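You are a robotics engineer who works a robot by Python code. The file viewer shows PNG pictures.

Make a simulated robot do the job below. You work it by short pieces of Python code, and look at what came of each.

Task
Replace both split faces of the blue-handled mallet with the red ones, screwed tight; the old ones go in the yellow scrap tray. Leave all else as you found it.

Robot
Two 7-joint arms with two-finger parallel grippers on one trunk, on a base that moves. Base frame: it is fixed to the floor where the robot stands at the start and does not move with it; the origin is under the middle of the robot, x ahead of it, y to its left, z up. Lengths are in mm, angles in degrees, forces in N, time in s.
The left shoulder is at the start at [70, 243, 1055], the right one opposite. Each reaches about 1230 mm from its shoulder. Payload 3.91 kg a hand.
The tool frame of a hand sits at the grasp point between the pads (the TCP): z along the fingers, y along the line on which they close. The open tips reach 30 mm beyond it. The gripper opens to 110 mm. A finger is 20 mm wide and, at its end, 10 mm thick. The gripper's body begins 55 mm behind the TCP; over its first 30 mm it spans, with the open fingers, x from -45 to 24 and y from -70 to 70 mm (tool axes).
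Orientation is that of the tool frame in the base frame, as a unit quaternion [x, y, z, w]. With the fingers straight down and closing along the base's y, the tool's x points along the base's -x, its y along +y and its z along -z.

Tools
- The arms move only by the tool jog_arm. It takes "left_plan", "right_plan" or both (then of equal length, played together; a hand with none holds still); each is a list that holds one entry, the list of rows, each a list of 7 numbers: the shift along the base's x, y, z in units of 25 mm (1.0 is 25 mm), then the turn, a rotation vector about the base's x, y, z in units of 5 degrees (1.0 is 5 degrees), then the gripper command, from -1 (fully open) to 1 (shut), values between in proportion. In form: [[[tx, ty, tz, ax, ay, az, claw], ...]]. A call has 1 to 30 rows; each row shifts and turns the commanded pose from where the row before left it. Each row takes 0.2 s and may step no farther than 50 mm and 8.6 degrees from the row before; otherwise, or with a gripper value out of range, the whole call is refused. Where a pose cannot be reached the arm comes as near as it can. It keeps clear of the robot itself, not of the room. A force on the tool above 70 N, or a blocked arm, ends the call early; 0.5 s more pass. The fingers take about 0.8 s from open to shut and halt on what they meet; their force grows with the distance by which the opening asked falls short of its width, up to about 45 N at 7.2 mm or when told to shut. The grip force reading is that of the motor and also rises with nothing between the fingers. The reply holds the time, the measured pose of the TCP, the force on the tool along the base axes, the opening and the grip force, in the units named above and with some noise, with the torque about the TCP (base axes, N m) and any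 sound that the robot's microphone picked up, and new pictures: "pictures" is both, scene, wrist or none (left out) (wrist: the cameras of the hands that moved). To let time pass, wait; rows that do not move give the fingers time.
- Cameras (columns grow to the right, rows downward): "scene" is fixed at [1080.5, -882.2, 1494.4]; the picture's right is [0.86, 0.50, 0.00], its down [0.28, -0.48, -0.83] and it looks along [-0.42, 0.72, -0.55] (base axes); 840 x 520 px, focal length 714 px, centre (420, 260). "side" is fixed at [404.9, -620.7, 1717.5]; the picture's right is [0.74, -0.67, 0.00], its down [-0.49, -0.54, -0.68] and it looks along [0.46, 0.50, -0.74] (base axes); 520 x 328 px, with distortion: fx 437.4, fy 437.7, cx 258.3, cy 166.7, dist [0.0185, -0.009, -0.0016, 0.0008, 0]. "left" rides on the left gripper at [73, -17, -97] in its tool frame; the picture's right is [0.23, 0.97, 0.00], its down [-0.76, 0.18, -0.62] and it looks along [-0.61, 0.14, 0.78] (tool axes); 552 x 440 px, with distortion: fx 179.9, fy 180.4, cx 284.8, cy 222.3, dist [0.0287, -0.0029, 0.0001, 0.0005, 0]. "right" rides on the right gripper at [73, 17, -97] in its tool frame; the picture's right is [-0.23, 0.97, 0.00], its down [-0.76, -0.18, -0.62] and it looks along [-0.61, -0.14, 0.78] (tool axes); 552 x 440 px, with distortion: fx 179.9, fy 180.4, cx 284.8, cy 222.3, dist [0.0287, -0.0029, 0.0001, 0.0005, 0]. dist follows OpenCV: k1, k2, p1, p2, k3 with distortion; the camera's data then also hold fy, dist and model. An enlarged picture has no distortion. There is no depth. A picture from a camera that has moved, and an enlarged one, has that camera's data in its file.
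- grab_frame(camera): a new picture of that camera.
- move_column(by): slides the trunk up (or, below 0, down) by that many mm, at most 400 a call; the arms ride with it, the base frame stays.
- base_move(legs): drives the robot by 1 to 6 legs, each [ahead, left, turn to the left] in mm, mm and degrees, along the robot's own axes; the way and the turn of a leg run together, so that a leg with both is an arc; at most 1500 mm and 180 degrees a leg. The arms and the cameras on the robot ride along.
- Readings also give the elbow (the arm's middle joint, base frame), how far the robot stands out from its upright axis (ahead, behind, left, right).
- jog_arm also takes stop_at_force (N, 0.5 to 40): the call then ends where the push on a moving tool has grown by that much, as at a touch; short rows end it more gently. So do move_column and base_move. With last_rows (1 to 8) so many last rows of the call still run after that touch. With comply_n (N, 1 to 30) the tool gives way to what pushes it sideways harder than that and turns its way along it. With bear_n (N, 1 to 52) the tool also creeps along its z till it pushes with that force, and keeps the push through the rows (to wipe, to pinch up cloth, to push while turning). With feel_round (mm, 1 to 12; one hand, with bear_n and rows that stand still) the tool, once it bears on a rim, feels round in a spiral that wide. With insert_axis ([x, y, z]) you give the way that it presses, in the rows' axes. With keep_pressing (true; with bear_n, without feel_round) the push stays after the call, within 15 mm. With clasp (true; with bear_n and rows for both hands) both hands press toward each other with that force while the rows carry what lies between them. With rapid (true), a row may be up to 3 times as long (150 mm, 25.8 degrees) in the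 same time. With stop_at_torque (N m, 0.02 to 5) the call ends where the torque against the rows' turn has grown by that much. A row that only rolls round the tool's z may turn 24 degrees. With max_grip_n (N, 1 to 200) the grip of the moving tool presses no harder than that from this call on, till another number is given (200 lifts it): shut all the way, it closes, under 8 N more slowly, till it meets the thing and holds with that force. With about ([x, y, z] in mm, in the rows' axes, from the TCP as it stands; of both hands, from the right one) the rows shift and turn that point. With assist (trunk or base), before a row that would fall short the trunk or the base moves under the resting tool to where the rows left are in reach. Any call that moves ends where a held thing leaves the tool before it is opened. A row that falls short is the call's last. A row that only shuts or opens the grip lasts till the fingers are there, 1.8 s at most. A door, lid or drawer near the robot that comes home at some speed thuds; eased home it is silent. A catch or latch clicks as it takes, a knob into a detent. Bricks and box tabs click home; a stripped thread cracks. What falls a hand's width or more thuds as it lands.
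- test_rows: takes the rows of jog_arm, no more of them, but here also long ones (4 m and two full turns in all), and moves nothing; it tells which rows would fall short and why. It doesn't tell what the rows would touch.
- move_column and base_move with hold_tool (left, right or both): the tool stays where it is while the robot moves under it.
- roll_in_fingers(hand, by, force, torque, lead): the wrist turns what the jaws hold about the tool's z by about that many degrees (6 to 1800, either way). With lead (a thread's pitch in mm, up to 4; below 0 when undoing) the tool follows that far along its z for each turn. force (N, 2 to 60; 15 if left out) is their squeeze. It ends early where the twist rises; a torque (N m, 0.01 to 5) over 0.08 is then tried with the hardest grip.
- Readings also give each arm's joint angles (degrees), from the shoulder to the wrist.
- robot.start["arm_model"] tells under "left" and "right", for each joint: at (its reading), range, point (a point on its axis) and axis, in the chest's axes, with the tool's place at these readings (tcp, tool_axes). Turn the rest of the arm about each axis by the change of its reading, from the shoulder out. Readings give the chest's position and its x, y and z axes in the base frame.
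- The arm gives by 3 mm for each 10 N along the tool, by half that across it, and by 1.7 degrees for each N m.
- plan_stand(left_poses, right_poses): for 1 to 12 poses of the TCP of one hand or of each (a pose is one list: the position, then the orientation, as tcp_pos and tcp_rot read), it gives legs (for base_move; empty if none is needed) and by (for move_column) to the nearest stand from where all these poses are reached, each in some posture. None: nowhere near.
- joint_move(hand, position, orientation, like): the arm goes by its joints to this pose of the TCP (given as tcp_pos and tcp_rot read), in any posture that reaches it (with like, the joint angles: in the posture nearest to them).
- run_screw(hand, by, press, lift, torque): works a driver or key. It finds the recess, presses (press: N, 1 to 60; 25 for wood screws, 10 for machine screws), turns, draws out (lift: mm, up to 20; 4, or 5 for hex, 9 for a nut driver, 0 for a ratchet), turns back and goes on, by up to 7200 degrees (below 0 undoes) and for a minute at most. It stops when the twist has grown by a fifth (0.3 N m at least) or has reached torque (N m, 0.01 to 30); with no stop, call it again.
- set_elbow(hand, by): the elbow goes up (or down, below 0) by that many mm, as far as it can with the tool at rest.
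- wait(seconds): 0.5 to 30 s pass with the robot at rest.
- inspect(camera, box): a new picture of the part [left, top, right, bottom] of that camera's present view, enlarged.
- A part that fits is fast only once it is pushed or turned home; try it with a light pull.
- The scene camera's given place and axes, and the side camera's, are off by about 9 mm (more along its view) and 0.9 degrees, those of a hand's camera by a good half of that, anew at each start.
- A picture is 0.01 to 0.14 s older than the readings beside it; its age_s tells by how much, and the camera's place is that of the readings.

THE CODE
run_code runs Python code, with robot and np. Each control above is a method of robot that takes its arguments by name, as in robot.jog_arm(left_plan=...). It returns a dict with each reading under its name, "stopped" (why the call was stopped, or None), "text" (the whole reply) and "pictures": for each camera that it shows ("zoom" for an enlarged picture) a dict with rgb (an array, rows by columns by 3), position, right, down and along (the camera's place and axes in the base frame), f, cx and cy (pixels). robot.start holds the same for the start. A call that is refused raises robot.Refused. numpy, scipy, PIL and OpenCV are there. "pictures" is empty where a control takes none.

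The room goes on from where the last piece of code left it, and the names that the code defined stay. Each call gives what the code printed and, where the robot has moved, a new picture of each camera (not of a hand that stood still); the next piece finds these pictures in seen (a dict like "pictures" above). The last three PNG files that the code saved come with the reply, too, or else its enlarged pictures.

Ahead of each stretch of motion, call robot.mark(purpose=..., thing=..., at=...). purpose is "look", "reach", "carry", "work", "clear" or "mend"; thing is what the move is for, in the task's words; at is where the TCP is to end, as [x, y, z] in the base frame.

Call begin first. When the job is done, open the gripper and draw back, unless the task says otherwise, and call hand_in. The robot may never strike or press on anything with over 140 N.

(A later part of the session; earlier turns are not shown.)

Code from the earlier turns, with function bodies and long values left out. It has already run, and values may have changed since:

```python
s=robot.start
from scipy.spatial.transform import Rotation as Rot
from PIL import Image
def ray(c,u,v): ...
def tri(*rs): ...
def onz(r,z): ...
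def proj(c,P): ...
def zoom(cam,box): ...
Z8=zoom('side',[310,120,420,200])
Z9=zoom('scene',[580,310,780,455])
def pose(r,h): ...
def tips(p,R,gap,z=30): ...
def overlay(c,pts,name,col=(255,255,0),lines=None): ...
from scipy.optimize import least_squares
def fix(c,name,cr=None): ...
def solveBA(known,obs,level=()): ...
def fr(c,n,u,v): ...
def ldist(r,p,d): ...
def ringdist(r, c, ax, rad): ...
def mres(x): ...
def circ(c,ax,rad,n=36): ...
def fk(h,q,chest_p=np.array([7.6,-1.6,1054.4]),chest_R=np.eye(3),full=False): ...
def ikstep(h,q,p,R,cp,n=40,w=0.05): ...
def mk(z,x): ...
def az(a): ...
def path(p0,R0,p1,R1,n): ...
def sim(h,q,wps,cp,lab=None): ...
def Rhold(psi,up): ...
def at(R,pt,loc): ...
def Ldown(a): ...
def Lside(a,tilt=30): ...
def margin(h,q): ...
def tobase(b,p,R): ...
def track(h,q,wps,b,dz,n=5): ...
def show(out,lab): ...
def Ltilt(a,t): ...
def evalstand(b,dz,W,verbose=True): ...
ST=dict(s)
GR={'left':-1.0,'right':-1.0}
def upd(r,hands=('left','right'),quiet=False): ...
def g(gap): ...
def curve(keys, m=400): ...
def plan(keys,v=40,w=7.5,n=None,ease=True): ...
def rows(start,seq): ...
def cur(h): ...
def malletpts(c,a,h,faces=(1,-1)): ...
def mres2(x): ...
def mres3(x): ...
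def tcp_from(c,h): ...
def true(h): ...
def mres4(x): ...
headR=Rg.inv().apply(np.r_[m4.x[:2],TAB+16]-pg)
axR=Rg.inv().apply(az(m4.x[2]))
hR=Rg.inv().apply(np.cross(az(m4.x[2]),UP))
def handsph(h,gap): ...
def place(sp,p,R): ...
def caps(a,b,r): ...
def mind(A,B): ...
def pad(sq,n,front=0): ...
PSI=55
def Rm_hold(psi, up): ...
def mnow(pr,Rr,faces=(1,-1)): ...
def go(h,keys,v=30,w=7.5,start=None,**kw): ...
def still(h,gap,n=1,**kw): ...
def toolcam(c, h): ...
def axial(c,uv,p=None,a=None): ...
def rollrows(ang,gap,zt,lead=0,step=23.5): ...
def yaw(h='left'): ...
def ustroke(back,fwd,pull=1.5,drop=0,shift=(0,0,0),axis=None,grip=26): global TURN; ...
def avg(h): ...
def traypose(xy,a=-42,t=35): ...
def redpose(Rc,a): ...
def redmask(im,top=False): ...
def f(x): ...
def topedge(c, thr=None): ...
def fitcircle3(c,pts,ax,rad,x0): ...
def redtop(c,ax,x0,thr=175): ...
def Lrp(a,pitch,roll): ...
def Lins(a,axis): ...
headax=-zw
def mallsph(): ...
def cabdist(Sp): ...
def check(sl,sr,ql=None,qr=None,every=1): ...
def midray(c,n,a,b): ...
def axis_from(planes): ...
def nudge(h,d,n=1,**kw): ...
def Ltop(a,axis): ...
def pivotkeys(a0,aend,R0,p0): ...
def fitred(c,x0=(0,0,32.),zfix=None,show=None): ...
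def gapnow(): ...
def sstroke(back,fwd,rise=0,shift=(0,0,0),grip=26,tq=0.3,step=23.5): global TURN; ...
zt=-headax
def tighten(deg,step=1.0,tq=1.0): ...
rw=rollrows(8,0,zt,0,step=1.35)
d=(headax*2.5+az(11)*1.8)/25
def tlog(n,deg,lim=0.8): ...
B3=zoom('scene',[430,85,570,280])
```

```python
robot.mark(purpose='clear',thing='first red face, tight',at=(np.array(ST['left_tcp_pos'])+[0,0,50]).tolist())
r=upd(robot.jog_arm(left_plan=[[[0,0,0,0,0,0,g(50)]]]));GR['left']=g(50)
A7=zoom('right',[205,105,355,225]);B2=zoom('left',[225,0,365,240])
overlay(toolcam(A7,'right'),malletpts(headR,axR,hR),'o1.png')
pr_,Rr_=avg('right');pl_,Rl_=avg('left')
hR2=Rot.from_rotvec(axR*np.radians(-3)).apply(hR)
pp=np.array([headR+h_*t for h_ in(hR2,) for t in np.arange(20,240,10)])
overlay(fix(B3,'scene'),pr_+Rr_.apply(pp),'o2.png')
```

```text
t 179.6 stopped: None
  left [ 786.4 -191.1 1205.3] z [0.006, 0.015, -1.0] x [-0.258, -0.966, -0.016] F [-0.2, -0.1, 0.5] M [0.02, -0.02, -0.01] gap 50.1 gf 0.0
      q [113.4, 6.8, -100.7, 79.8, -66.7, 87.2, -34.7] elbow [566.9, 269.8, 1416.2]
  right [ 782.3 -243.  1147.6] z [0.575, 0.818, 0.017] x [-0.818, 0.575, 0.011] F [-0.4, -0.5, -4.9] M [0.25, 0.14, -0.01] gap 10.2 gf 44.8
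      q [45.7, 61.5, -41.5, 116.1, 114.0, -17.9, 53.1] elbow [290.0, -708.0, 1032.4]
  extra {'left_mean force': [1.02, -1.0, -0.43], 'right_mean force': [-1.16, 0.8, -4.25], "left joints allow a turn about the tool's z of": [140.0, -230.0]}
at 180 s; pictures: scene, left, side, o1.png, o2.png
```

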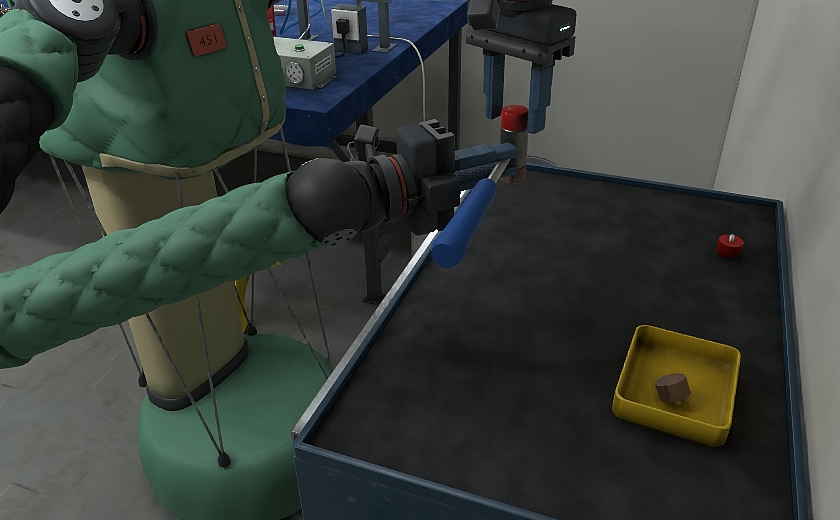

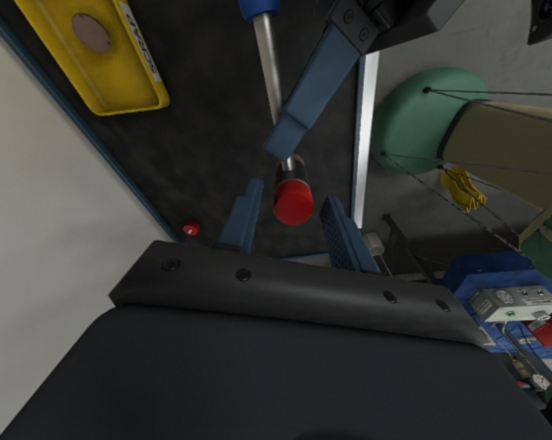

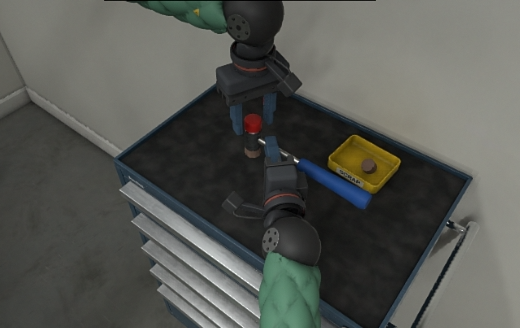

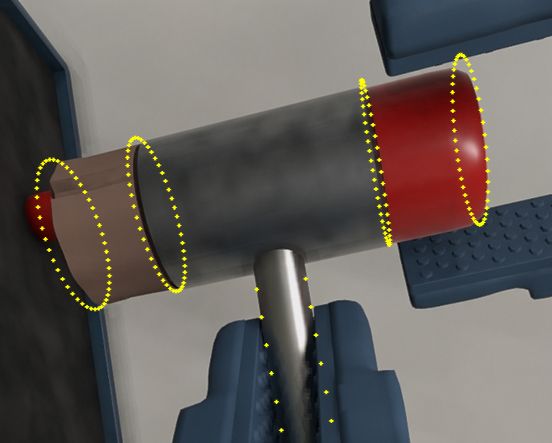

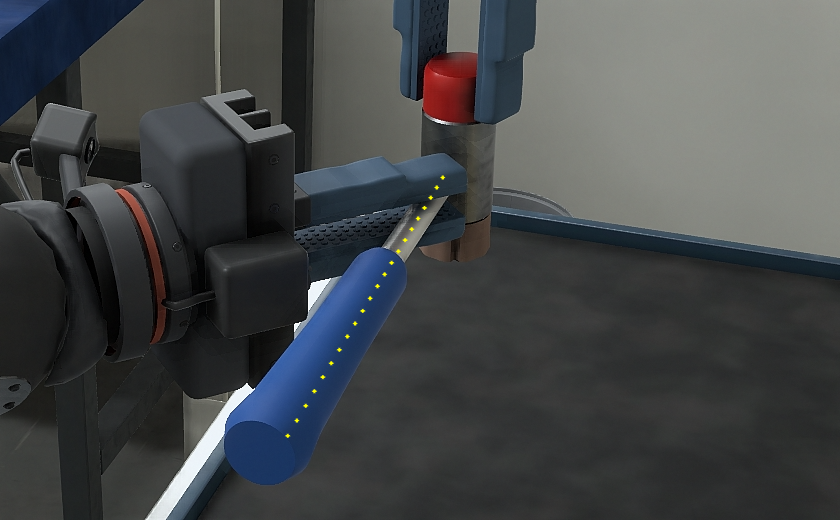

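```python
B3=zoom('scene',[430,85,570,280])
im=B3['rgb'].astype(int)
Image.fromarray(B3['rgb']).save('o1.png')
tc=toolcam(A7,'right')
sil=[ray(tc,140,143),ray(tc,360,87),ray(tc,180,290),ray(tc,386,244)]
def hfit(sil,p0,a0):
    e1=np.array([1.,0,0]);e2=np.array([0,0,1.])
    f=lambda x:[ldist(r_,p0+e1*x[0]+e2*x[1],(a0+e1*x[2]+e2*x[3])/np.linalg.norm(a0+e1*x[2]+e2*x[3]))-15.38 for r_ in sil]+[x[1]*0.1,x[3]*8]
    x=least_squares(f,[0,0,0,0]).x;a=a0+e1*x[2]+e2*x[3]
    return p0+e1*x[0]+e2*x[1],a/np.linalg.norm(a)
print(hfit(sil,headR,axR),headR,axR)
print('face base in L',fitred(zoom('left',[235,140,355,250])))
```

```text
(array([29.27, -0.24, 46.26]), array([0.01, 1.  , 0.01])) [30.02 -0.24 45.88] [0.01 1.   0.  ]
face base in L (array([-0.63,  0.19, 32.98]), np.float64(0.8119925320565422))
at 180 s; pictures: o1.png
```

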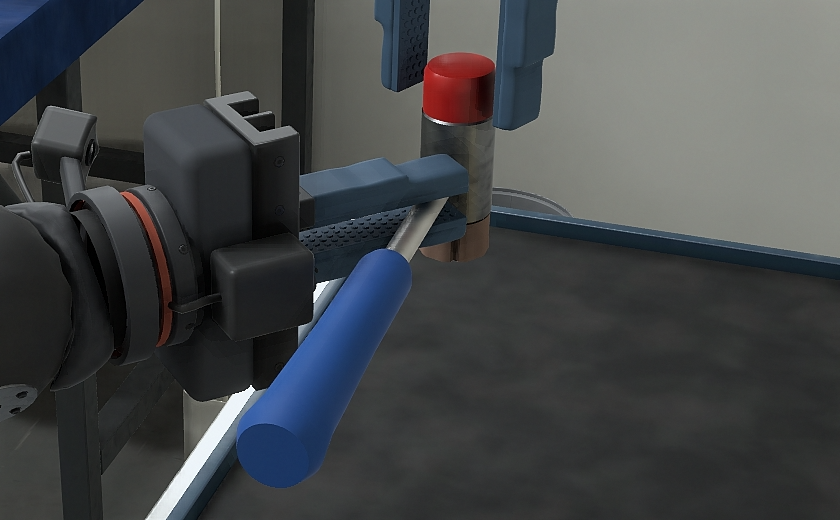

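```python
headR=np.array([29.3,-0.24,46.3]);axR=np.array([0.008,1,0.003]);axR/=np.linalg.norm(axR)
pr_,Rr_=avg('right');pl_,Rl_=avg('left');hd=pr_+Rr_.apply(headR)
o,d=fr(B3,'scene',279,456)
ts=np.linspace(400,900,5001);Q=o+np.outer(ts,d);i=np.argmin(np.abs(np.linalg.norm(Q-hd,axis=1)-237.5)+(Q[:,1]>hd[1])*999);butt=Q[i]
hnew=Rr_.inv().apply((butt-hd)/np.linalg.norm(butt-hd));print(hd,butt,hnew,hR,np.degrees(np.arccos(hnew@hR)))
hR=hnew-axR*(hnew@axR);hR/=np.linalg.norm(hR)
WB=np.array([790,-200,1145.])
RB=Rm_hold(PSI,-1)
kr=[(pr_,Rr_,0)]
for f_ in(0.25,0.5,0.75):
    R=Rr_*Rot.from_euler('z',-180*f_,degrees=True);kr.append((at(R,hd+(WB-hd)*f_,headR),R,0))
kr.append((at(RB,WB,headR),RB,0))
sr=plan(kr,v=30,w=8.3);print(len(sr))
RL0=Ldown(160)
top=WB+[0,0,108]
kl=[(pl_,Rl_,50),(pl_+[0,0,52],Rl_,56)]
s1=plan(kl,v=22)
s2=plan([kl[-1],(top+[0,0,4],RL0,56)],n=16)
s3=plan([(top+[0,0,4],RL0,56),(WB+[0,0,78],RL0,56)],v=14)
sr=[(pr_,Rr_,0)]*2+sr
n=len(sr)+2;sl=pad(s1+s2,n-len(s3))+s3;sr=pad(sr,n);print(n)
FACES=[-1,1]
ql,qr=check(sl,sr,every=2)
print(robot.test_rows(left_plan=[rows(kl[0],sl)],right_plan=[rows(kr[0],sr)])['text'])
pt2,Rt2=traypose((1028,-262),a=-50,t=24)
print('tray');check([(p_,R_,26) for p_,R_ in path(WB+[0,0,78],Ldown(60),pt2,Rt2,8)],[sr[-1]]*8,ql=[119,4,-113,81,-57,79,132],qr=qr,every=2)
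```

```text
[ 785.56 -189.36 1149.94] [ 827.03 -423.09 1143.15] [-0.71 -0.01 -0.71] [-0.75  0.01 -0.66] 3.4094323547585077
24
28
0 h-h 34 Lh-mal 10 Larm-R 159 | table L 226 R 115 mal 142 Larm 388 Rarm 119 | mal-Rarm 83 err 0 0 [113, 6, -101, 79, -66, 88, -35] [45, 62, -42, 116, 114, -17, 54] [ 582.  264. 1412.]
2 h-h 62 Lh-mal 33 Larm-R 194 | table L 261 R 117 mal 143 Larm 412 Rarm 121 | mal-Rarm 83 err 0 0 [115, 6, -99, 77, -64, 90, -36] [45, 62, -41, 117, 113, -18, 51] [ 575.  260. 1427.]
4 h-h 60 Lh-mal 36 Larm-R 194 | table L 268 R 126 mal 145 Larm 415 Rarm 127 | mal-Rarm 83 err 0 0 [115, 6, -99, 77, -65, 91, -40] [43, 61, -38, 117, 109, -20, 38] [ 575.  260. 1428.]
6 h-h 52 Lh-mal 38 Larm-R 192 | table L 267 R 137 mal 148 Larm 409 Rarm 131 | mal-Rarm 83 err 0 0 [114, 6, -97, 77, -66, 92, -52] [42, 60, -36, 117, 106, -21, 25] [ 578.  260. 1420.]
8 h-h 47 Lh-mal 44 Larm-R 186 | table L 267 R 138 mal 152 Larm 403 Rarm 135 | mal-Rarm 83 err 0 0 [113, 6, -96, 77, -67, 93, -65] [41, 59, -33, 118, 104, -22, 12] [ 582.  260. 1413.]
10 h-h 46 Lh-mal 41 Larm-R 164 | table L 267 R 126 mal 159 Larm 398 Rarm 138 | mal-Rarm 83 err 0 0 [112, 6, -95, 77, -68, 93, -77] [40, 58, -32, 119, 101, -23, -2] [ 584.  260. 1406.]
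12 h-h 44 Lh-mal 38 Larm-R 151 | table L 267 R 117 mal 167 Larm 393 Rarm 140 | mal-Rarm 83 err 0 0 [112, 6, -94, 76, -69, 94, -90] [39, 57, -30, 120, 98, -24, -15] [ 587.  259. 1399.]
14 h-h 44 Lh-mal 40 Larm-R 153 | table L 267 R 112 mal 166 Larm 388 Rarm 141 | mal-Rarm 83 err 0 0 [111, 6, -93, 76, -70, 95, -103] [38, 57, -29, 120, 96, -25, -29] [ 589.  258. 1393.]
16 h-h 47 Lh-mal 47 Larm-R 170 | table L 267 R 110 mal 157 Larm 383 Rarm 140 | mal-Rarm 83 err 0 0 [110, 6, -92, 76, -70, 95, -115] [37, 57, -28, 121, 95, -25, -44] [ 592.  257. 1387.]
18 h-h 51 Lh-mal 51 Larm-R 191 | table L 267 R 113 mal 149 Larm 379 Rarm 137 | mal-Rarm 83 err 0 0 [109, 6, -91, 76, -71, 96, -127] [36, 56, -28, 122, 93, -25, -59] [ 594.  256. 1383.]
20 h-h 58 Lh-mal 46 Larm-R 195 | table L 266 R 121 mal 144 Larm 379 Rarm 134 | mal-Rarm 83 err 0 0 [109, 6, -91, 76, -71, 96, -129] [35, 56, -27, 122, 93, -25, -75] [ 594.  256. 1383.]
22 h-h 64 Lh-mal 43 Larm-R 198 | table L 266 R 122 mal 140 Larm 380 Rarm 130 | mal-Rarm 83 err 0 0 [110, 6, -91, 76, -71, 96, -129] [34, 56, -27, 123, 92, -25, -91] [ 593.  256. 1384.]
24 h-h 65 Lh-mal 37 Larm-R 196 | table L 260 R 115 mal 138 Larm 377 Rarm 126 | mal-Rarm 83 err 0 0 [109, 6, -92, 76, -71, 95, -129] [33, 56, -27, 123, 92, -25, -105] [ 594.  257. 1382.]
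26 h-h 48 Lh-mal 21 Larm-R 174 | table L 237 R 113 mal 138 Larm 365 Rarm 125 | mal-Rarm 83 err 0 0 [108, 6, -92, 77, -72, 94, -129] [33, 56, -27, 123, 92, -26, -108] [ 597.  260. 1372.]
27 h-h 44 Lh-mal 18 Larm-R 170 | table L 232 R 113 mal 138 Larm 363 Rarm 125 | mal-Rarm 83 err 0 0 [108, 6, -93, 77, -72, 94, -129] [33, 56, -27, 123, 92, -26, -108] [ 598.  260. 1370.]
every row is in reach
tray
0 h-h 39 Lh-mal -9 Larm-R 144 | table L 204 R 113 mal 138 Larm 366 Rarm 124 | mal-Rarm 83 err 0 0 [117, 3, -109, 75, -62, 80, 112] [33, 56, -27, 123, 92, -26, -108] [ 570.  231. 1438.]
2 h-h 71 Lh-mal 22 Larm-R 95 | table L 148 R 113 mal 138 Larm 309 Rarm 124 | mal-Rarm 83 err 0 0 [111, 1, -109, 71, -71, 75, 84] [33, 56, -27, 123, 92, -26, -108] [ 592.  217. 1386.]
4 h-h 106 Lh-mal 59 Larm-R 59 | table L 94 R 113 mal 138 Larm 249 Rarm 124 | mal-Rarm 83 err 0 0 [104, 0, -107, 64, -78, 68, 54] [33, 56, -27, 123, 92, -26, -108] [ 609.  204. 1327.]
6 h-h 134 Lh-mal 86 Larm-R 57 | table L 40 R 113 mal 138 Larm 189 Rarm 124 | mal-Rarm 83 err 0 0 [97, -2, -104, 54, -80, 62, 19] [33, 56, -27, 123, 92, -26, -108] [ 620.  181. 1259.]
7 h-h 159 Lh-mal 113 Larm-R 67 | table L 14 R 113 mal 138 Larm 159 Rarm 124 | mal-Rarm 83 err 0 0 [93, -5, -102, 45, -79, 60, -1] [33, 56, -27, 123, 92, -26, -108] [ 620.  158. 1222.]
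at 180 s; pictures: scene, side
```

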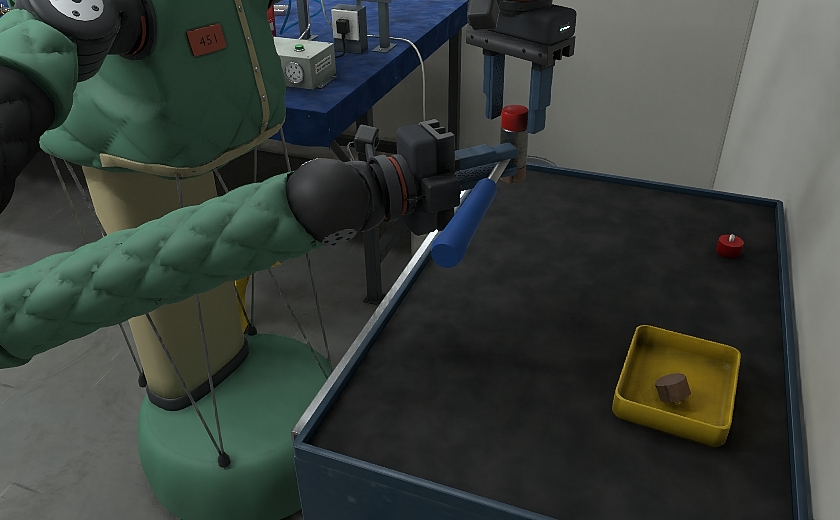

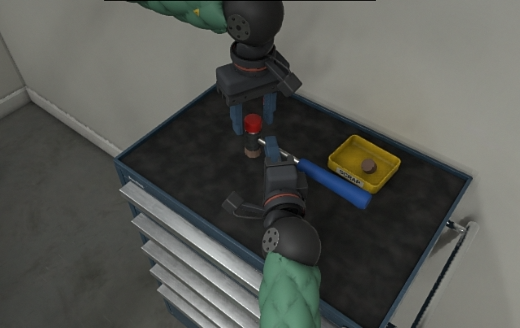

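```python
robot.mark(purpose='carry',thing='blue-handled mallet, turned over to its second split face',at=kr[-1][0].tolist())
r=upd(robot.jog_arm(left_plan=[rows(kl[0],sl)],right_plan=[rows(kr[0],sr)]));GR['left']=g(56)
pl_,Rl_=avg('left');pr_,Rr_=avg('right');print(pl_,'head',pr_+Rr_.apply(headR),-Rr_.apply(axR))
A7=zoom('right',[205,105,355,225]);B2=zoom('left',[225,130,365,250]);B3=zoom('scene',[470,80,570,190])
mp=mnow(pr_,Rr_)
overlay(toolcam(A7,'right'),malletpts(headR,axR,hR),'o1.png')
overlay(toolcam(B2,'left'),Rl_.inv().apply(mp-pl_),'o2.png');overlay(fix(B3,'scene'),mp,'o3.png')
```

```text
t 185.4 stopped: None
  left [ 788.5 -201.6 1222.8] z [0.0, 0.0, -1.0] x [-0.937, 0.35, 0.0] F [-0.3, -0.7, -0.6] M [-0.03, 0.02, -0.02] gap 56.0 gf 0.1
      q [107.4, 6.3, -90.9, 77.6, -73.8, 94.4, -128.6] elbow [587.9, 264.3, 1371.6]
  right [ 740.  -221.1 1146.2] z [0.567, 0.824, -0.001] x [0.824, -0.567, -0.009] F [-0.5, -0.4, -3.8] M [-0.01, -0.24, 0.0] gap 10.2 gf 45.3
      q [32.2, 53.9, -24.5, 122.3, 92.0, -27.6, -110.2] elbow [275.2, -669.9, 947.7]
  extra {"left joints allow a turn about the tool's z of": [40.0, -330.0], "right joints allow a turn about the tool's z of": [340.0, -60.0]}
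[ 788.67 -201.48 1223.31] head [ 790.15 -199.52 1146.2 ] [-0. -0.  1.]
at 185 s; pictures: scene, right, left, side, o1.png, o2.png, o3.png
```

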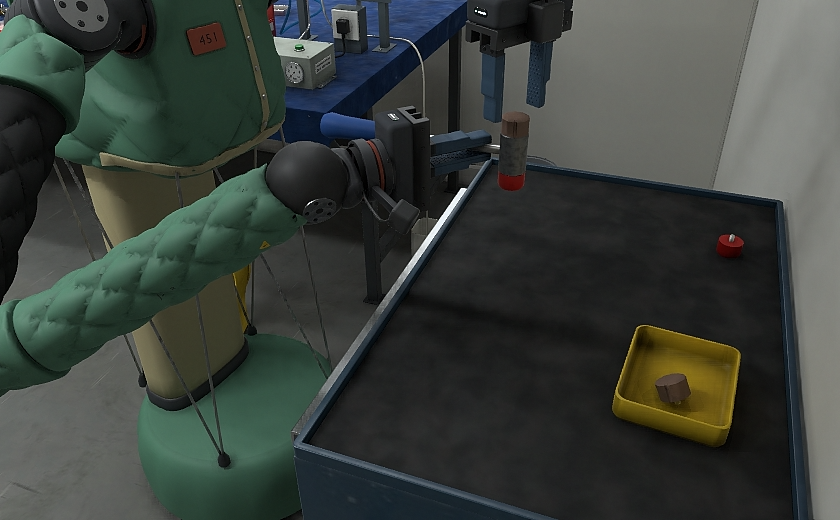

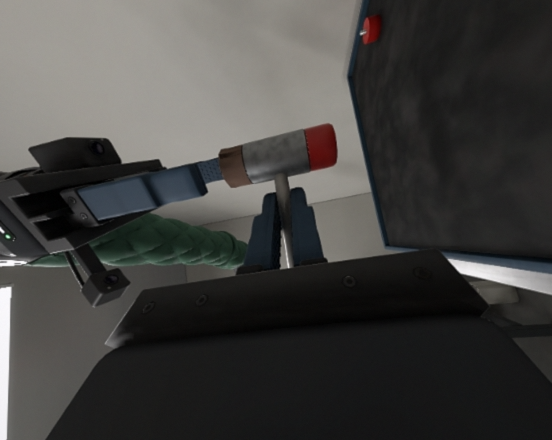

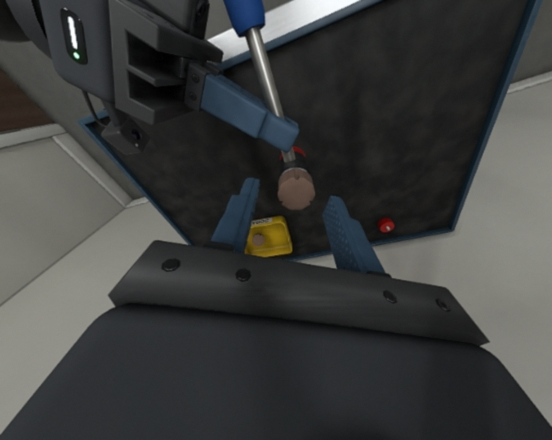

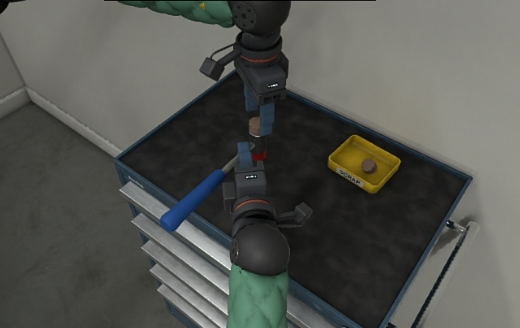

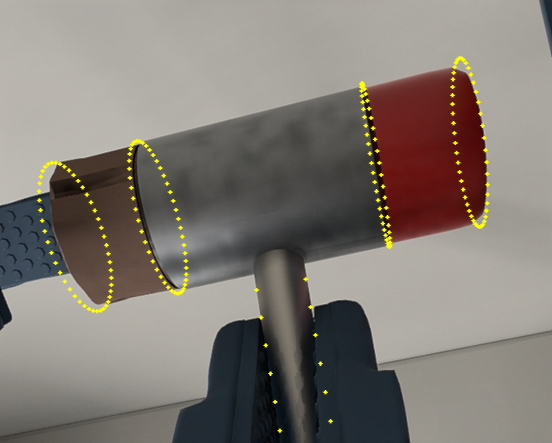

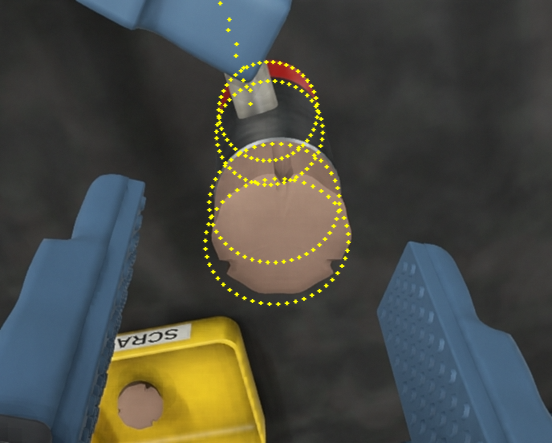

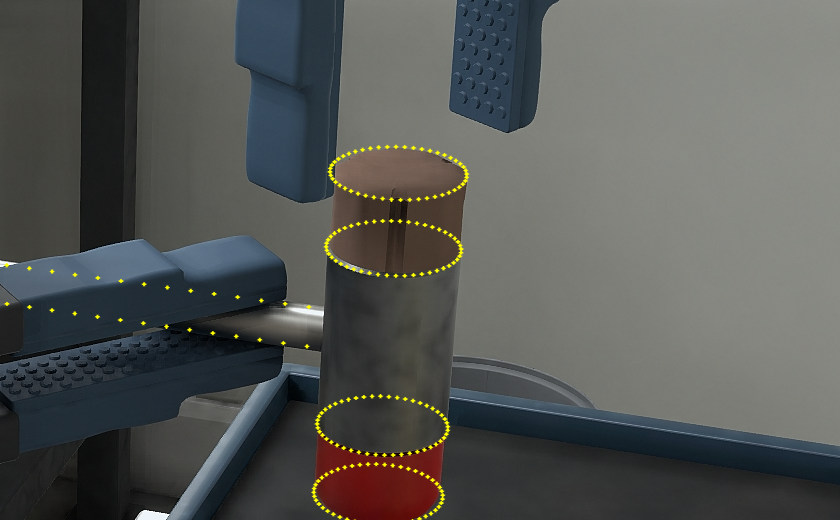

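```python
T=tips(pl_,Rl_,56);cs=fix(B3,'scene')
print({k:proj(cs,v)[0].round(0).tolist() for k,v in T.items() if k[2]=='in'})
def relL(scene_c,corners,face_uv,left_c,left_uv,gap):
    # true place of the left hand in the scene picture (across the view), then the face from both cameras
    cs=fix(scene_c,'scene');T=tips(pl_,Rl_,gap)
    f=lambda x:np.concatenate([proj(cs,T[k]+x)[0]-uv for k,uv in corners.items()]+[[x@cs['along']*3]])
    dx=least_squares(f,[0,0,0]).x
    o,d=ray(toolcam(left_c,'left'),*left_uv)
    X,e=tri((pl_+dx+Rl_.apply(o),Rl_.apply(d)),ray(cs,*face_uv))
    return dx,Rl_.inv().apply(X-pl_-dx),e
ks=sorted([k for k in T if k[2]=='in'],key=lambda k:proj(cs,T[k])[0][0])
print(relL(B3,{ks[1]:(335,198),ks[2]:(448,112),ks[3]:(507,134)},(399,174),B2,(281,233),56))
print('by hands',Rl_.inv().apply(pr_+Rr_.apply(headR-axR*42.5)-pl_))
```

```text
{(1, 1, 'in'): [443.0, 114.0], (-1, 1, 'in'): [504.0, 138.0], (1, -1, 'in'): [274.0, 173.0], (-1, -1, 'in'): [334.0, 199.0]}
(array([0.39, 0.54, 0.47]), array([ 1.14,  3.17, 36.62]), [0.4, 0.4])
by hands [-0.67  2.2  34.61]
at 185 s; pictures: none, as the robot has not moved
```

```python
headax=np.array([-0.006,-0.002,1.]);headax/=np.linalg.norm(headax);zt=-headax
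tgt=pl_+Rl_.apply([0.6,2.9,22.2])
robot.mark(purpose='reach',thing='second split face',at=tgt.tolist())
go('left',[(tgt,Ltop(160,headax),44)],v=14,start=(pl_,Rl_))
B1=zoom('right',[200,120,300,200]);B2=zoom('left',[225,150,365,265]);B3=zoom('scene',[470,80,570,190])
```

```text
t 186.9 stopped: None
  left [ 789.7 -198.3 1201.6] z [0.008, 0.001, -1.0] x [-0.941, 0.339, -0.008] F [-0.1, -0.8, 0.4] M [-0.02, 0.0, -0.02] gap 43.9 gf 0.0
      q [106.3, 7.0, -91.6, 79.2, -75.1, 93.0, -127.4] elbow [588.7, 272.3, 1360.6]
  right [ 740.2 -220.9 1146.2] z [0.567, 0.824, -0.001] x [0.824, -0.567, -0.009] F [-0.6, -0.5, -4.6] M [-0.04, -0.25, 0.0] gap 10.2 gf 45.1
      q [32.2, 53.9, -24.5, 122.3, 92.0, -27.6, -110.2] elbow [276.2, -666.9, 946.3]
  extra {"left joints allow a turn about the tool's z of": [40.0, -330.0]}
at 187 s; pictures: scene, left, side, 223_zoom.png, 224_zoom.png, 225_zoom.png
```

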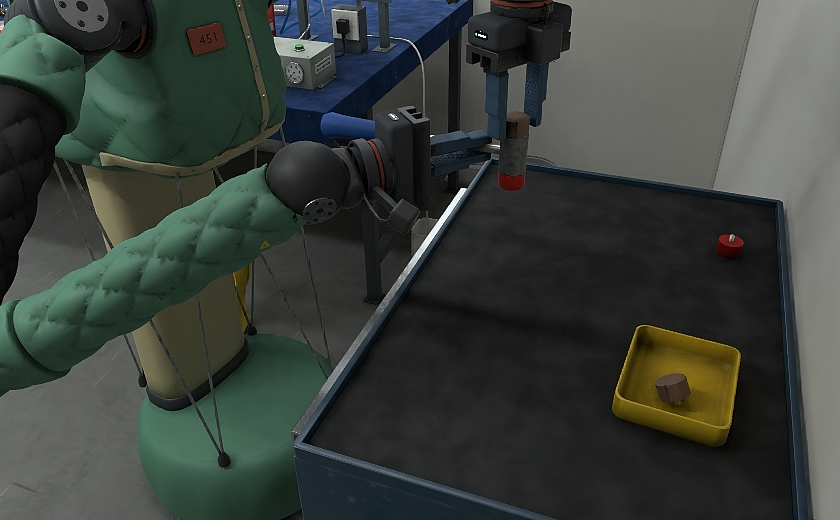

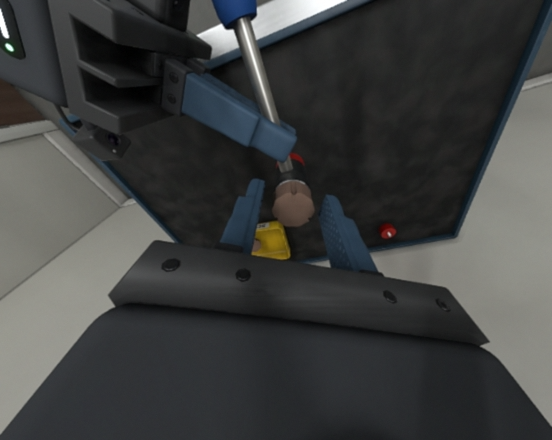

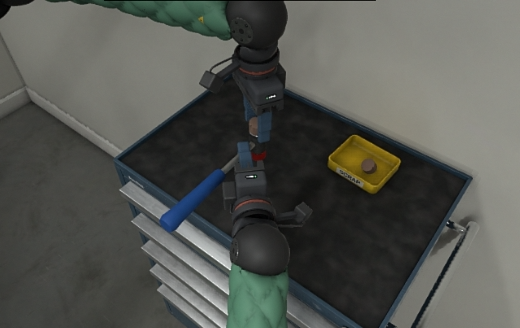

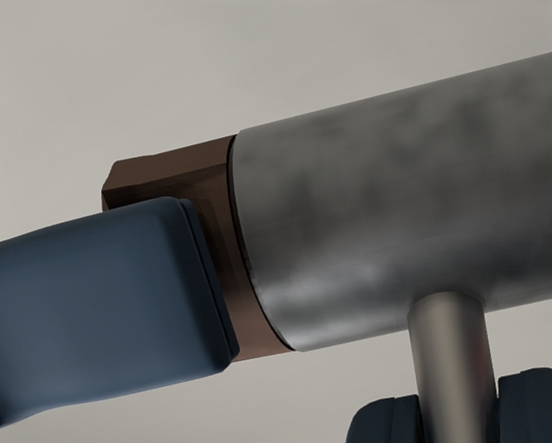

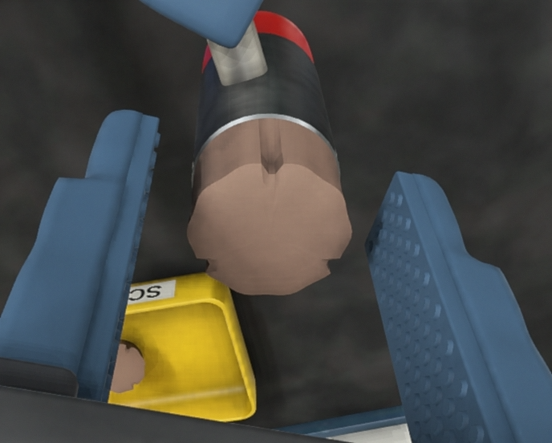

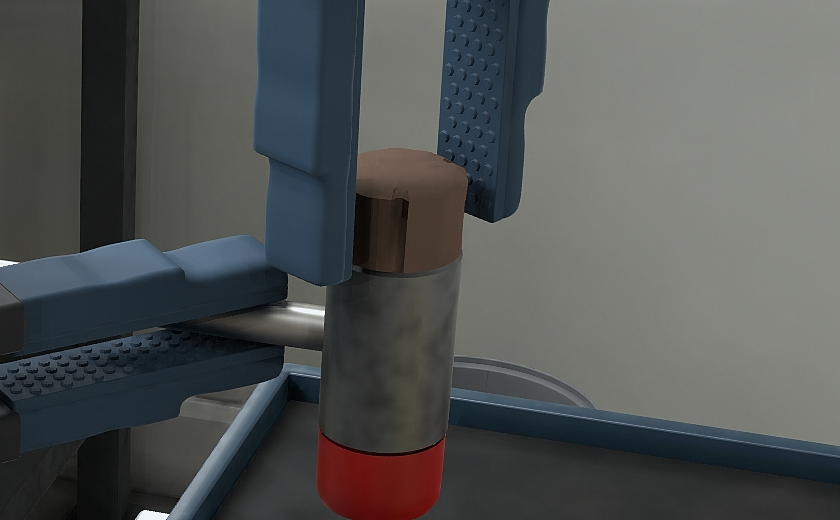

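```python
robot.mark(purpose='work',thing='unscrew the second split face',at=list(ST['left_tcp_pos']))
still('left',0)
TURN=0
best=0
for i in range(8):
    r=upd(robot.jog_arm(left_plan=[rollrows(-3,0,zt,0,step=1.51)]),quiet=True);TURN+=3
    M=-r['left_moment'][2];print('t',r['t'],'yaw %.1f'%yaw(),'Ryaw %.1f'%yaw('right'),'M',r['left_moment'],'F',r['left_contact_force'],'gap',r['left_finger_gap'],r['stopped'])
    if M<best-0.08 or M>1.1: break
    best=max(best,M)
B2=zoom('left',[225,150,365,265])
```

```text
t 187.8 stopped: None
  left [ 790.  -198.6 1201.3] z [0.008, -0.001, -1.0] x [-0.941, 0.339, -0.008] F [-1.0, -0.9, 0.2] M [0.08, 0.03, 0.04] gap 29.3 gf 44.8
      q [106.3, 7.0, -91.6, 79.2, -75.2, 92.8, -127.4] elbow [586.9, 271.2, 1360.3]
  right [ 740.3 -221.1 1145.9] z [0.567, 0.824, -0.003] x [0.823, -0.567, -0.008] F [0.8, 0.9, -3.4] M [-0.17, -0.3, -0.03] gap 10.2 gf 44.8
      q [32.2, 53.9, -24.5, 122.3, 92.0, -27.6, -110.3] elbow [275.0, -671.5, 942.6]
  extra {'left_mean force': [-0.75, -0.29, 0.06], 'right_mean force': [0.51, 0.41, -4.38], "left joints allow a turn about the tool's z of": [40.0, -330.0]}
t 188.5 yaw 162.4 Ryaw -34.1 M [0.01, 0.03, -0.32] F [-1.0, -1.5, -0.2] gap 29.3 None
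t 189.1 yaw 165.3 Ryaw -34.2 M [0.05, 0.03, -0.28] F [-1.2, -0.2, -1.0] gap 29.3 None
t 189.8 yaw 168.7 Ryaw -34.3 M [0.07, 0.12, -0.32] F [-3.2, -0.5, 1.0] gap 29.3 None
t 190.4 yaw 171.6 Ryaw -34.7 M [0.01, 0.16, -0.23] F [-3.0, 1.0, 0.5] gap 29.3 None
at 190 s; pictures: scene, left, side, 232_zoom.png
```

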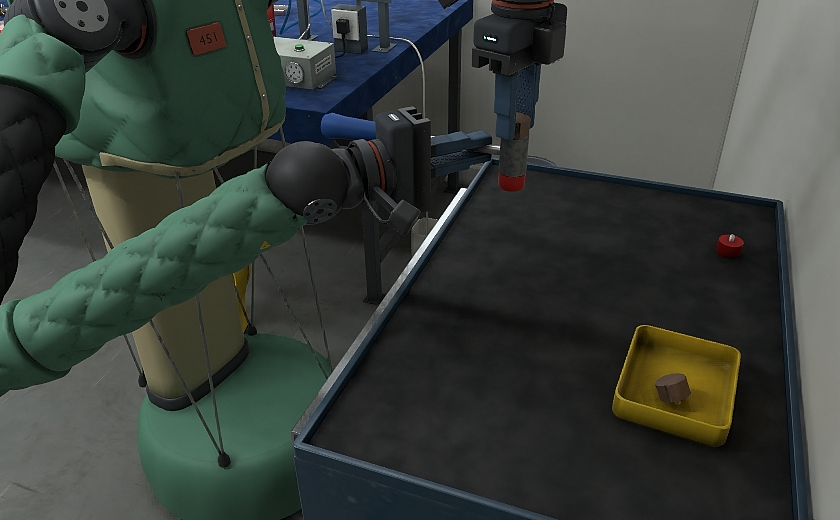

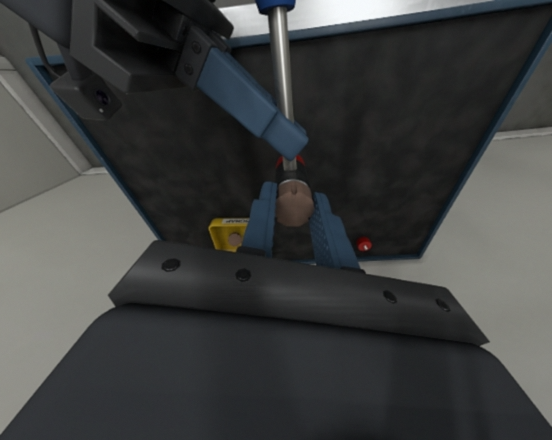

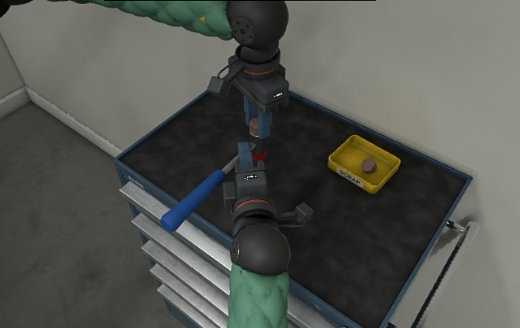

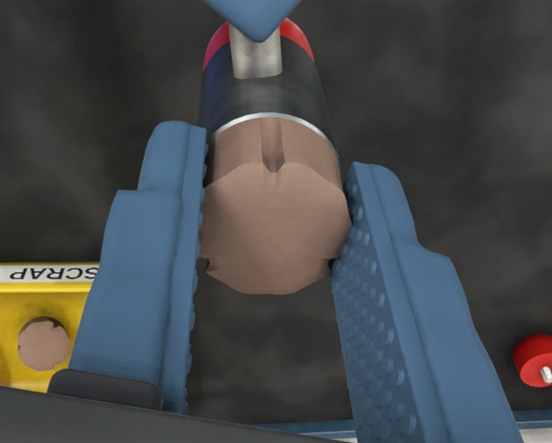

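```python
zw=zt
r=upd(robot.jog_arm(left_plan=[rollrows(-272,0,zt,1.0)]),['left']);TURN+=272
def ustroke2(back,fwd,pull=0,drop=0,shift=(0,0,0),grip=26):
    global TURN
    rw=[[0,0,0,0,0,0,g(43)]]
    bk=rollrows(back,43,zt,step=23.9)
    for x in bk: x[:3]=[float(v) for v in (zt*drop+np.array(shift))/25/len(bk)]
    rw+=bk+[[0,0,0,0,0,0,g(grip)]]+rollrows(-fwd,grip,zt,1.0+pull*360/fwd,step=23.9)+[[0,0,0,0,0,0,g(grip)]]*2
    r=upd(robot.jog_arm(left_plan=[rw[:30]]),quiet=True);GR['left']=g(grip);TURN+=fwd
    print('t',r['t'],'turns %.2f'%(TURN/360),r['stopped'],'L',r['left_tcp_pos'],'R',r['right_tcp_pos'],'F',r.get('left_mean force',r['left_contact_force']),'M',r['left_moment'],'gap',r['left_finger_gap'],'J7',r['left_joint angles'][6],[(k,r[k]) for k in r if k not in s and 'mean' not in k and 'allow' not in k and k!='pictures'])
    return r
F=np.array(r['left_contact_force'])
for i in range(2):
    if r['stopped'] or np.hypot(F[0],F[1])>7: break
    r=ustroke2(308,308,shift=np.r_[F[:2],0]*0.1,drop=float(np.clip(-F[2]*0.25,-0.5,0.5)))
    F=np.array(r.get('left_mean force',r['left_contact_force']))
B1=zoom('right',[200,120,300,200]);B2=zoom('left',[225,150,365,265])
```

```text
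t 193.5 stopped: None
  left [ 791.2 -197.1 1202.2] z [0.004, -0.002, -1.0] x [0.1, 0.995, -0.001] F [1.6, -0.6, 0.9] M [-0.06, -0.09, -0.01] gap 29.3 gf 44.8
      q [129.7, -0.9, -125.5, 78.9, -41.6, 70.4, 142.4] elbow [499.6, 203.2, 1536.3]
  extra {"left joints allow a turn about the tool's z of": [320.0, -40.0]}
t 200.8 turns 1.64 None L [791.1, -196.8, 1202.7] R [739.7, -218.9, 1144.9] F [1.42, -0.55, 0.81] M [0.0, -0.02, 0.03] gap 29.7 J7 142.7 []
t 208.3 turns 2.50 None L [789.7, -197.2, 1203.2] R [739.6, -219.2, 1145.1] F [0.6, 0.25, -0.08] M [0.01, -0.09, 0.03] gap 29.6 J7 143.4 []
at 208 s; pictures: scene, left, side, 237_zoom.png, 238_zoom.png
```

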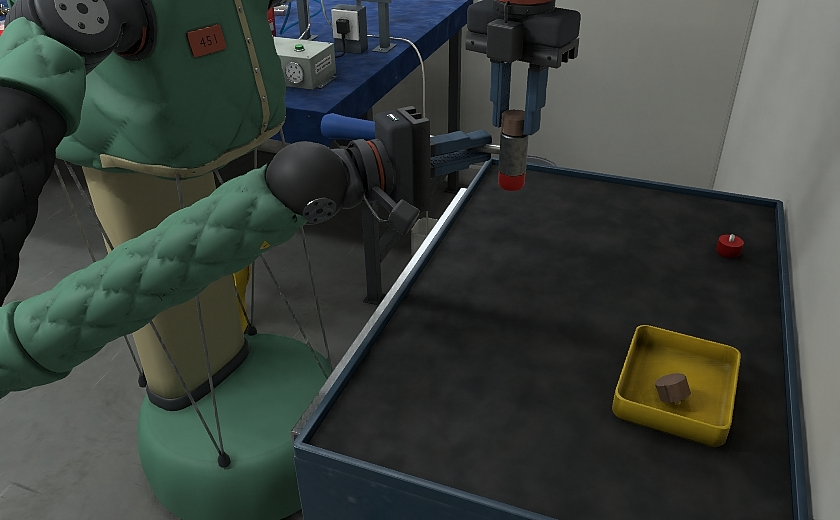

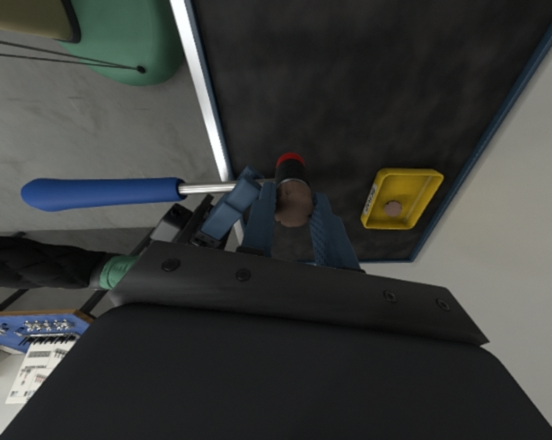

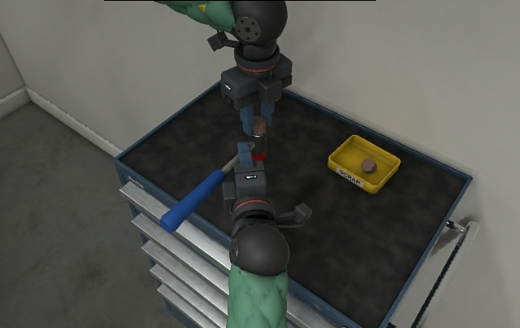

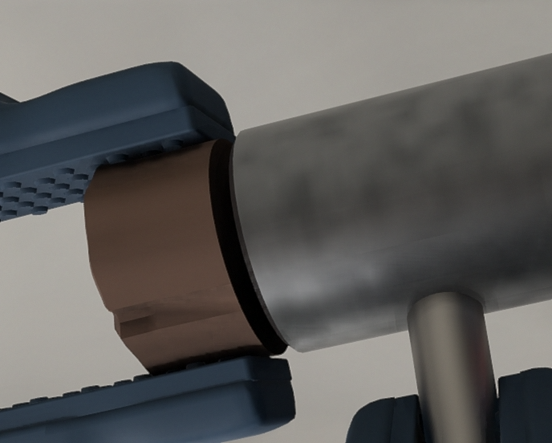

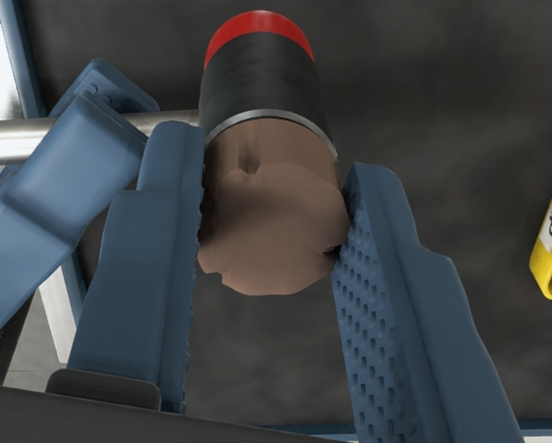

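```python
r=ustroke2(308,308)
r=ustroke2(308,308,pull=2.0)
B1=zoom('right',[200,120,300,200]);B3=zoom('scene',[480,85,550,160])
```

```text
t 215.4 turns 3.36 None L [791.7, -197.0, 1204.4] R [739.4, -219.8, 1145.3] F [-0.25, -0.36, -1.09] M [-0.05, 0.0, -0.05] gap 29.5 J7 143.6 []
t 222.9 turns 4.21 None L [791.2, -197.0, 1207.8] R [738.9, -220.2, 1145.3] F [-0.18, -0.57, -0.53] M [0.0, 0.0, 0.02] gap 29.7 J7 144.2 []
at 223 s; pictures: scene, left, side, 242_zoom.png, 243_zoom.png
```

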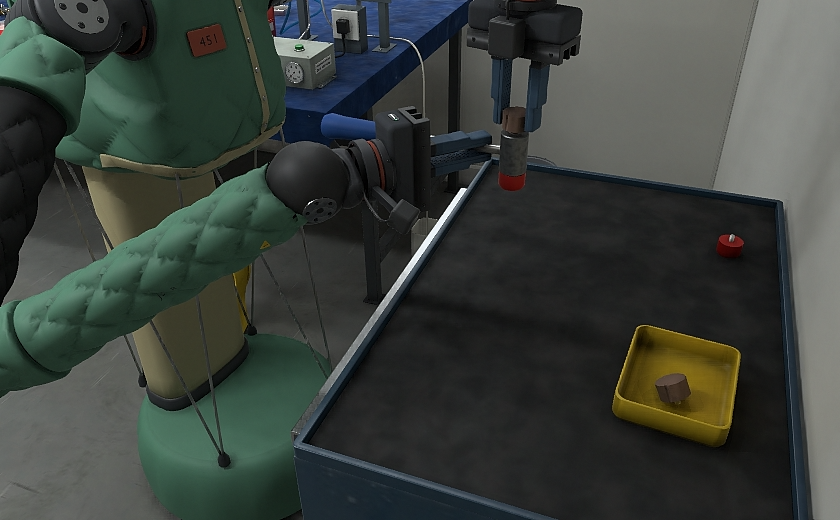

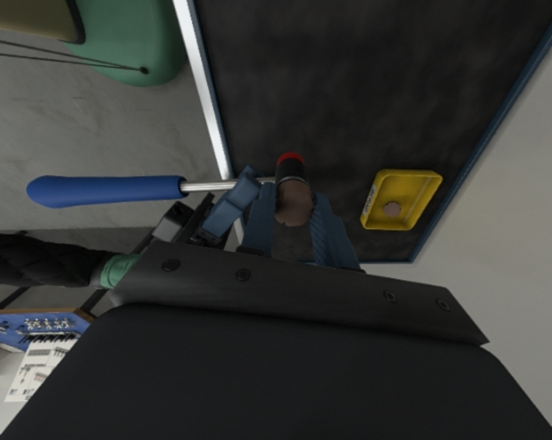

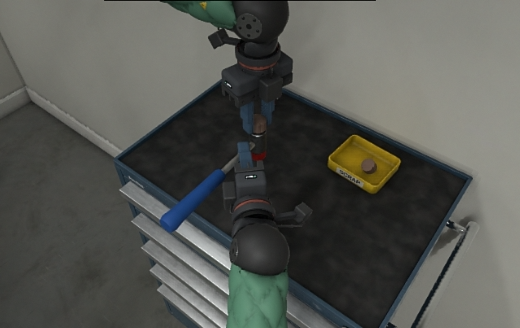

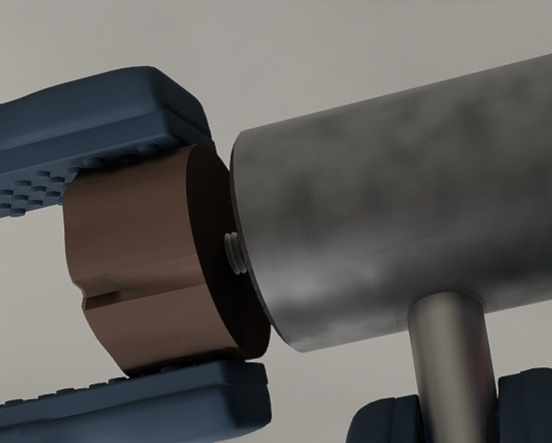

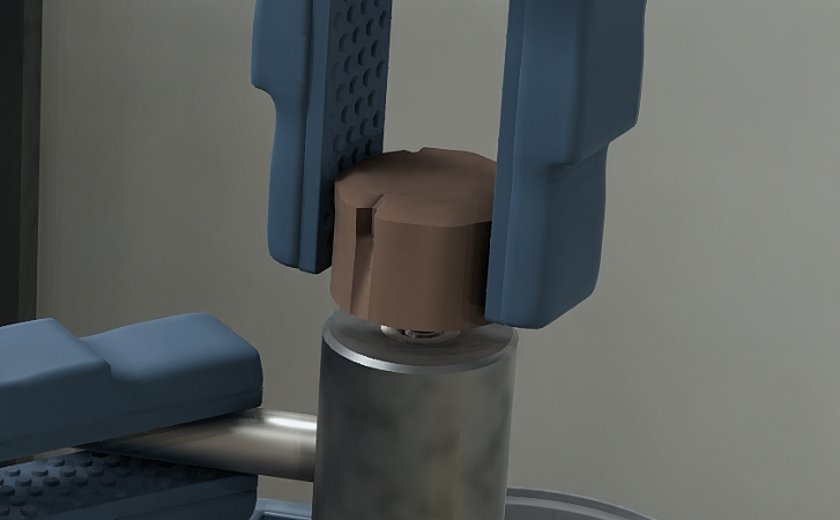

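```python
print(axial(B1,(196,146)),axial(B1,(262,358)),'steel',axial(B1,(240,131)),axial(B1,(298,350)))
T1=zoom('scene',[600,315,760,455]);T2=zoom('side',[320,125,410,200])
tr_=np.array([tri(fr(Z9,'scene',*a),fr(Z8,'side',*b))[0] for a,b in [((278,57),(116,153)),((630,142),(216,63)),((592,421),(403,165)),((194,310),(306,270))]]);print(tr_)
f1,e=tri(fr(seen['scene'],'scene',673,388),fr(seen['side'],'side',369,166));print(f1,e)
# straight stretches of the rim, from the scene picture at the rim's height
rim=[[onz(fr(Z9,'scene',*uv),988.5) for uv in pr] for pr in[((320,60),(600,132)),((633,180),(603,400)),((550,422),(220,326)),((194,285),(262,80))]]
print(np.array(rim).round(0))
```

```text
(np.float64(-29.06), np.float64(14.98)) (np.float64(-28.46), np.float64(15.1)) steel (np.float64(-22.42), np.float64(15.43)) (np.float64(-22.84), np.float64(15.1))
[[ 973.63 -236.83  990.69]
 [1074.77 -225.06  988.26]
 [1087.4  -345.84  988.14]
 [ 985.03 -357.56  989.68]]
[1028.73 -306.92  979.46] [0.4, 0.4]
[[[ 985. -230.  988.]
  [1067. -223.  988.]]

 [[1079. -240.  988.]
  [1089. -335.  988.]]

 [[1079. -350.  988.]
  [ 993. -359.  988.]]

 [[ 982. -347.  988.]
  [ 972. -249.  988.]]]
at 223 s; pictures: 245_zoom.png, 246_zoom.png
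```

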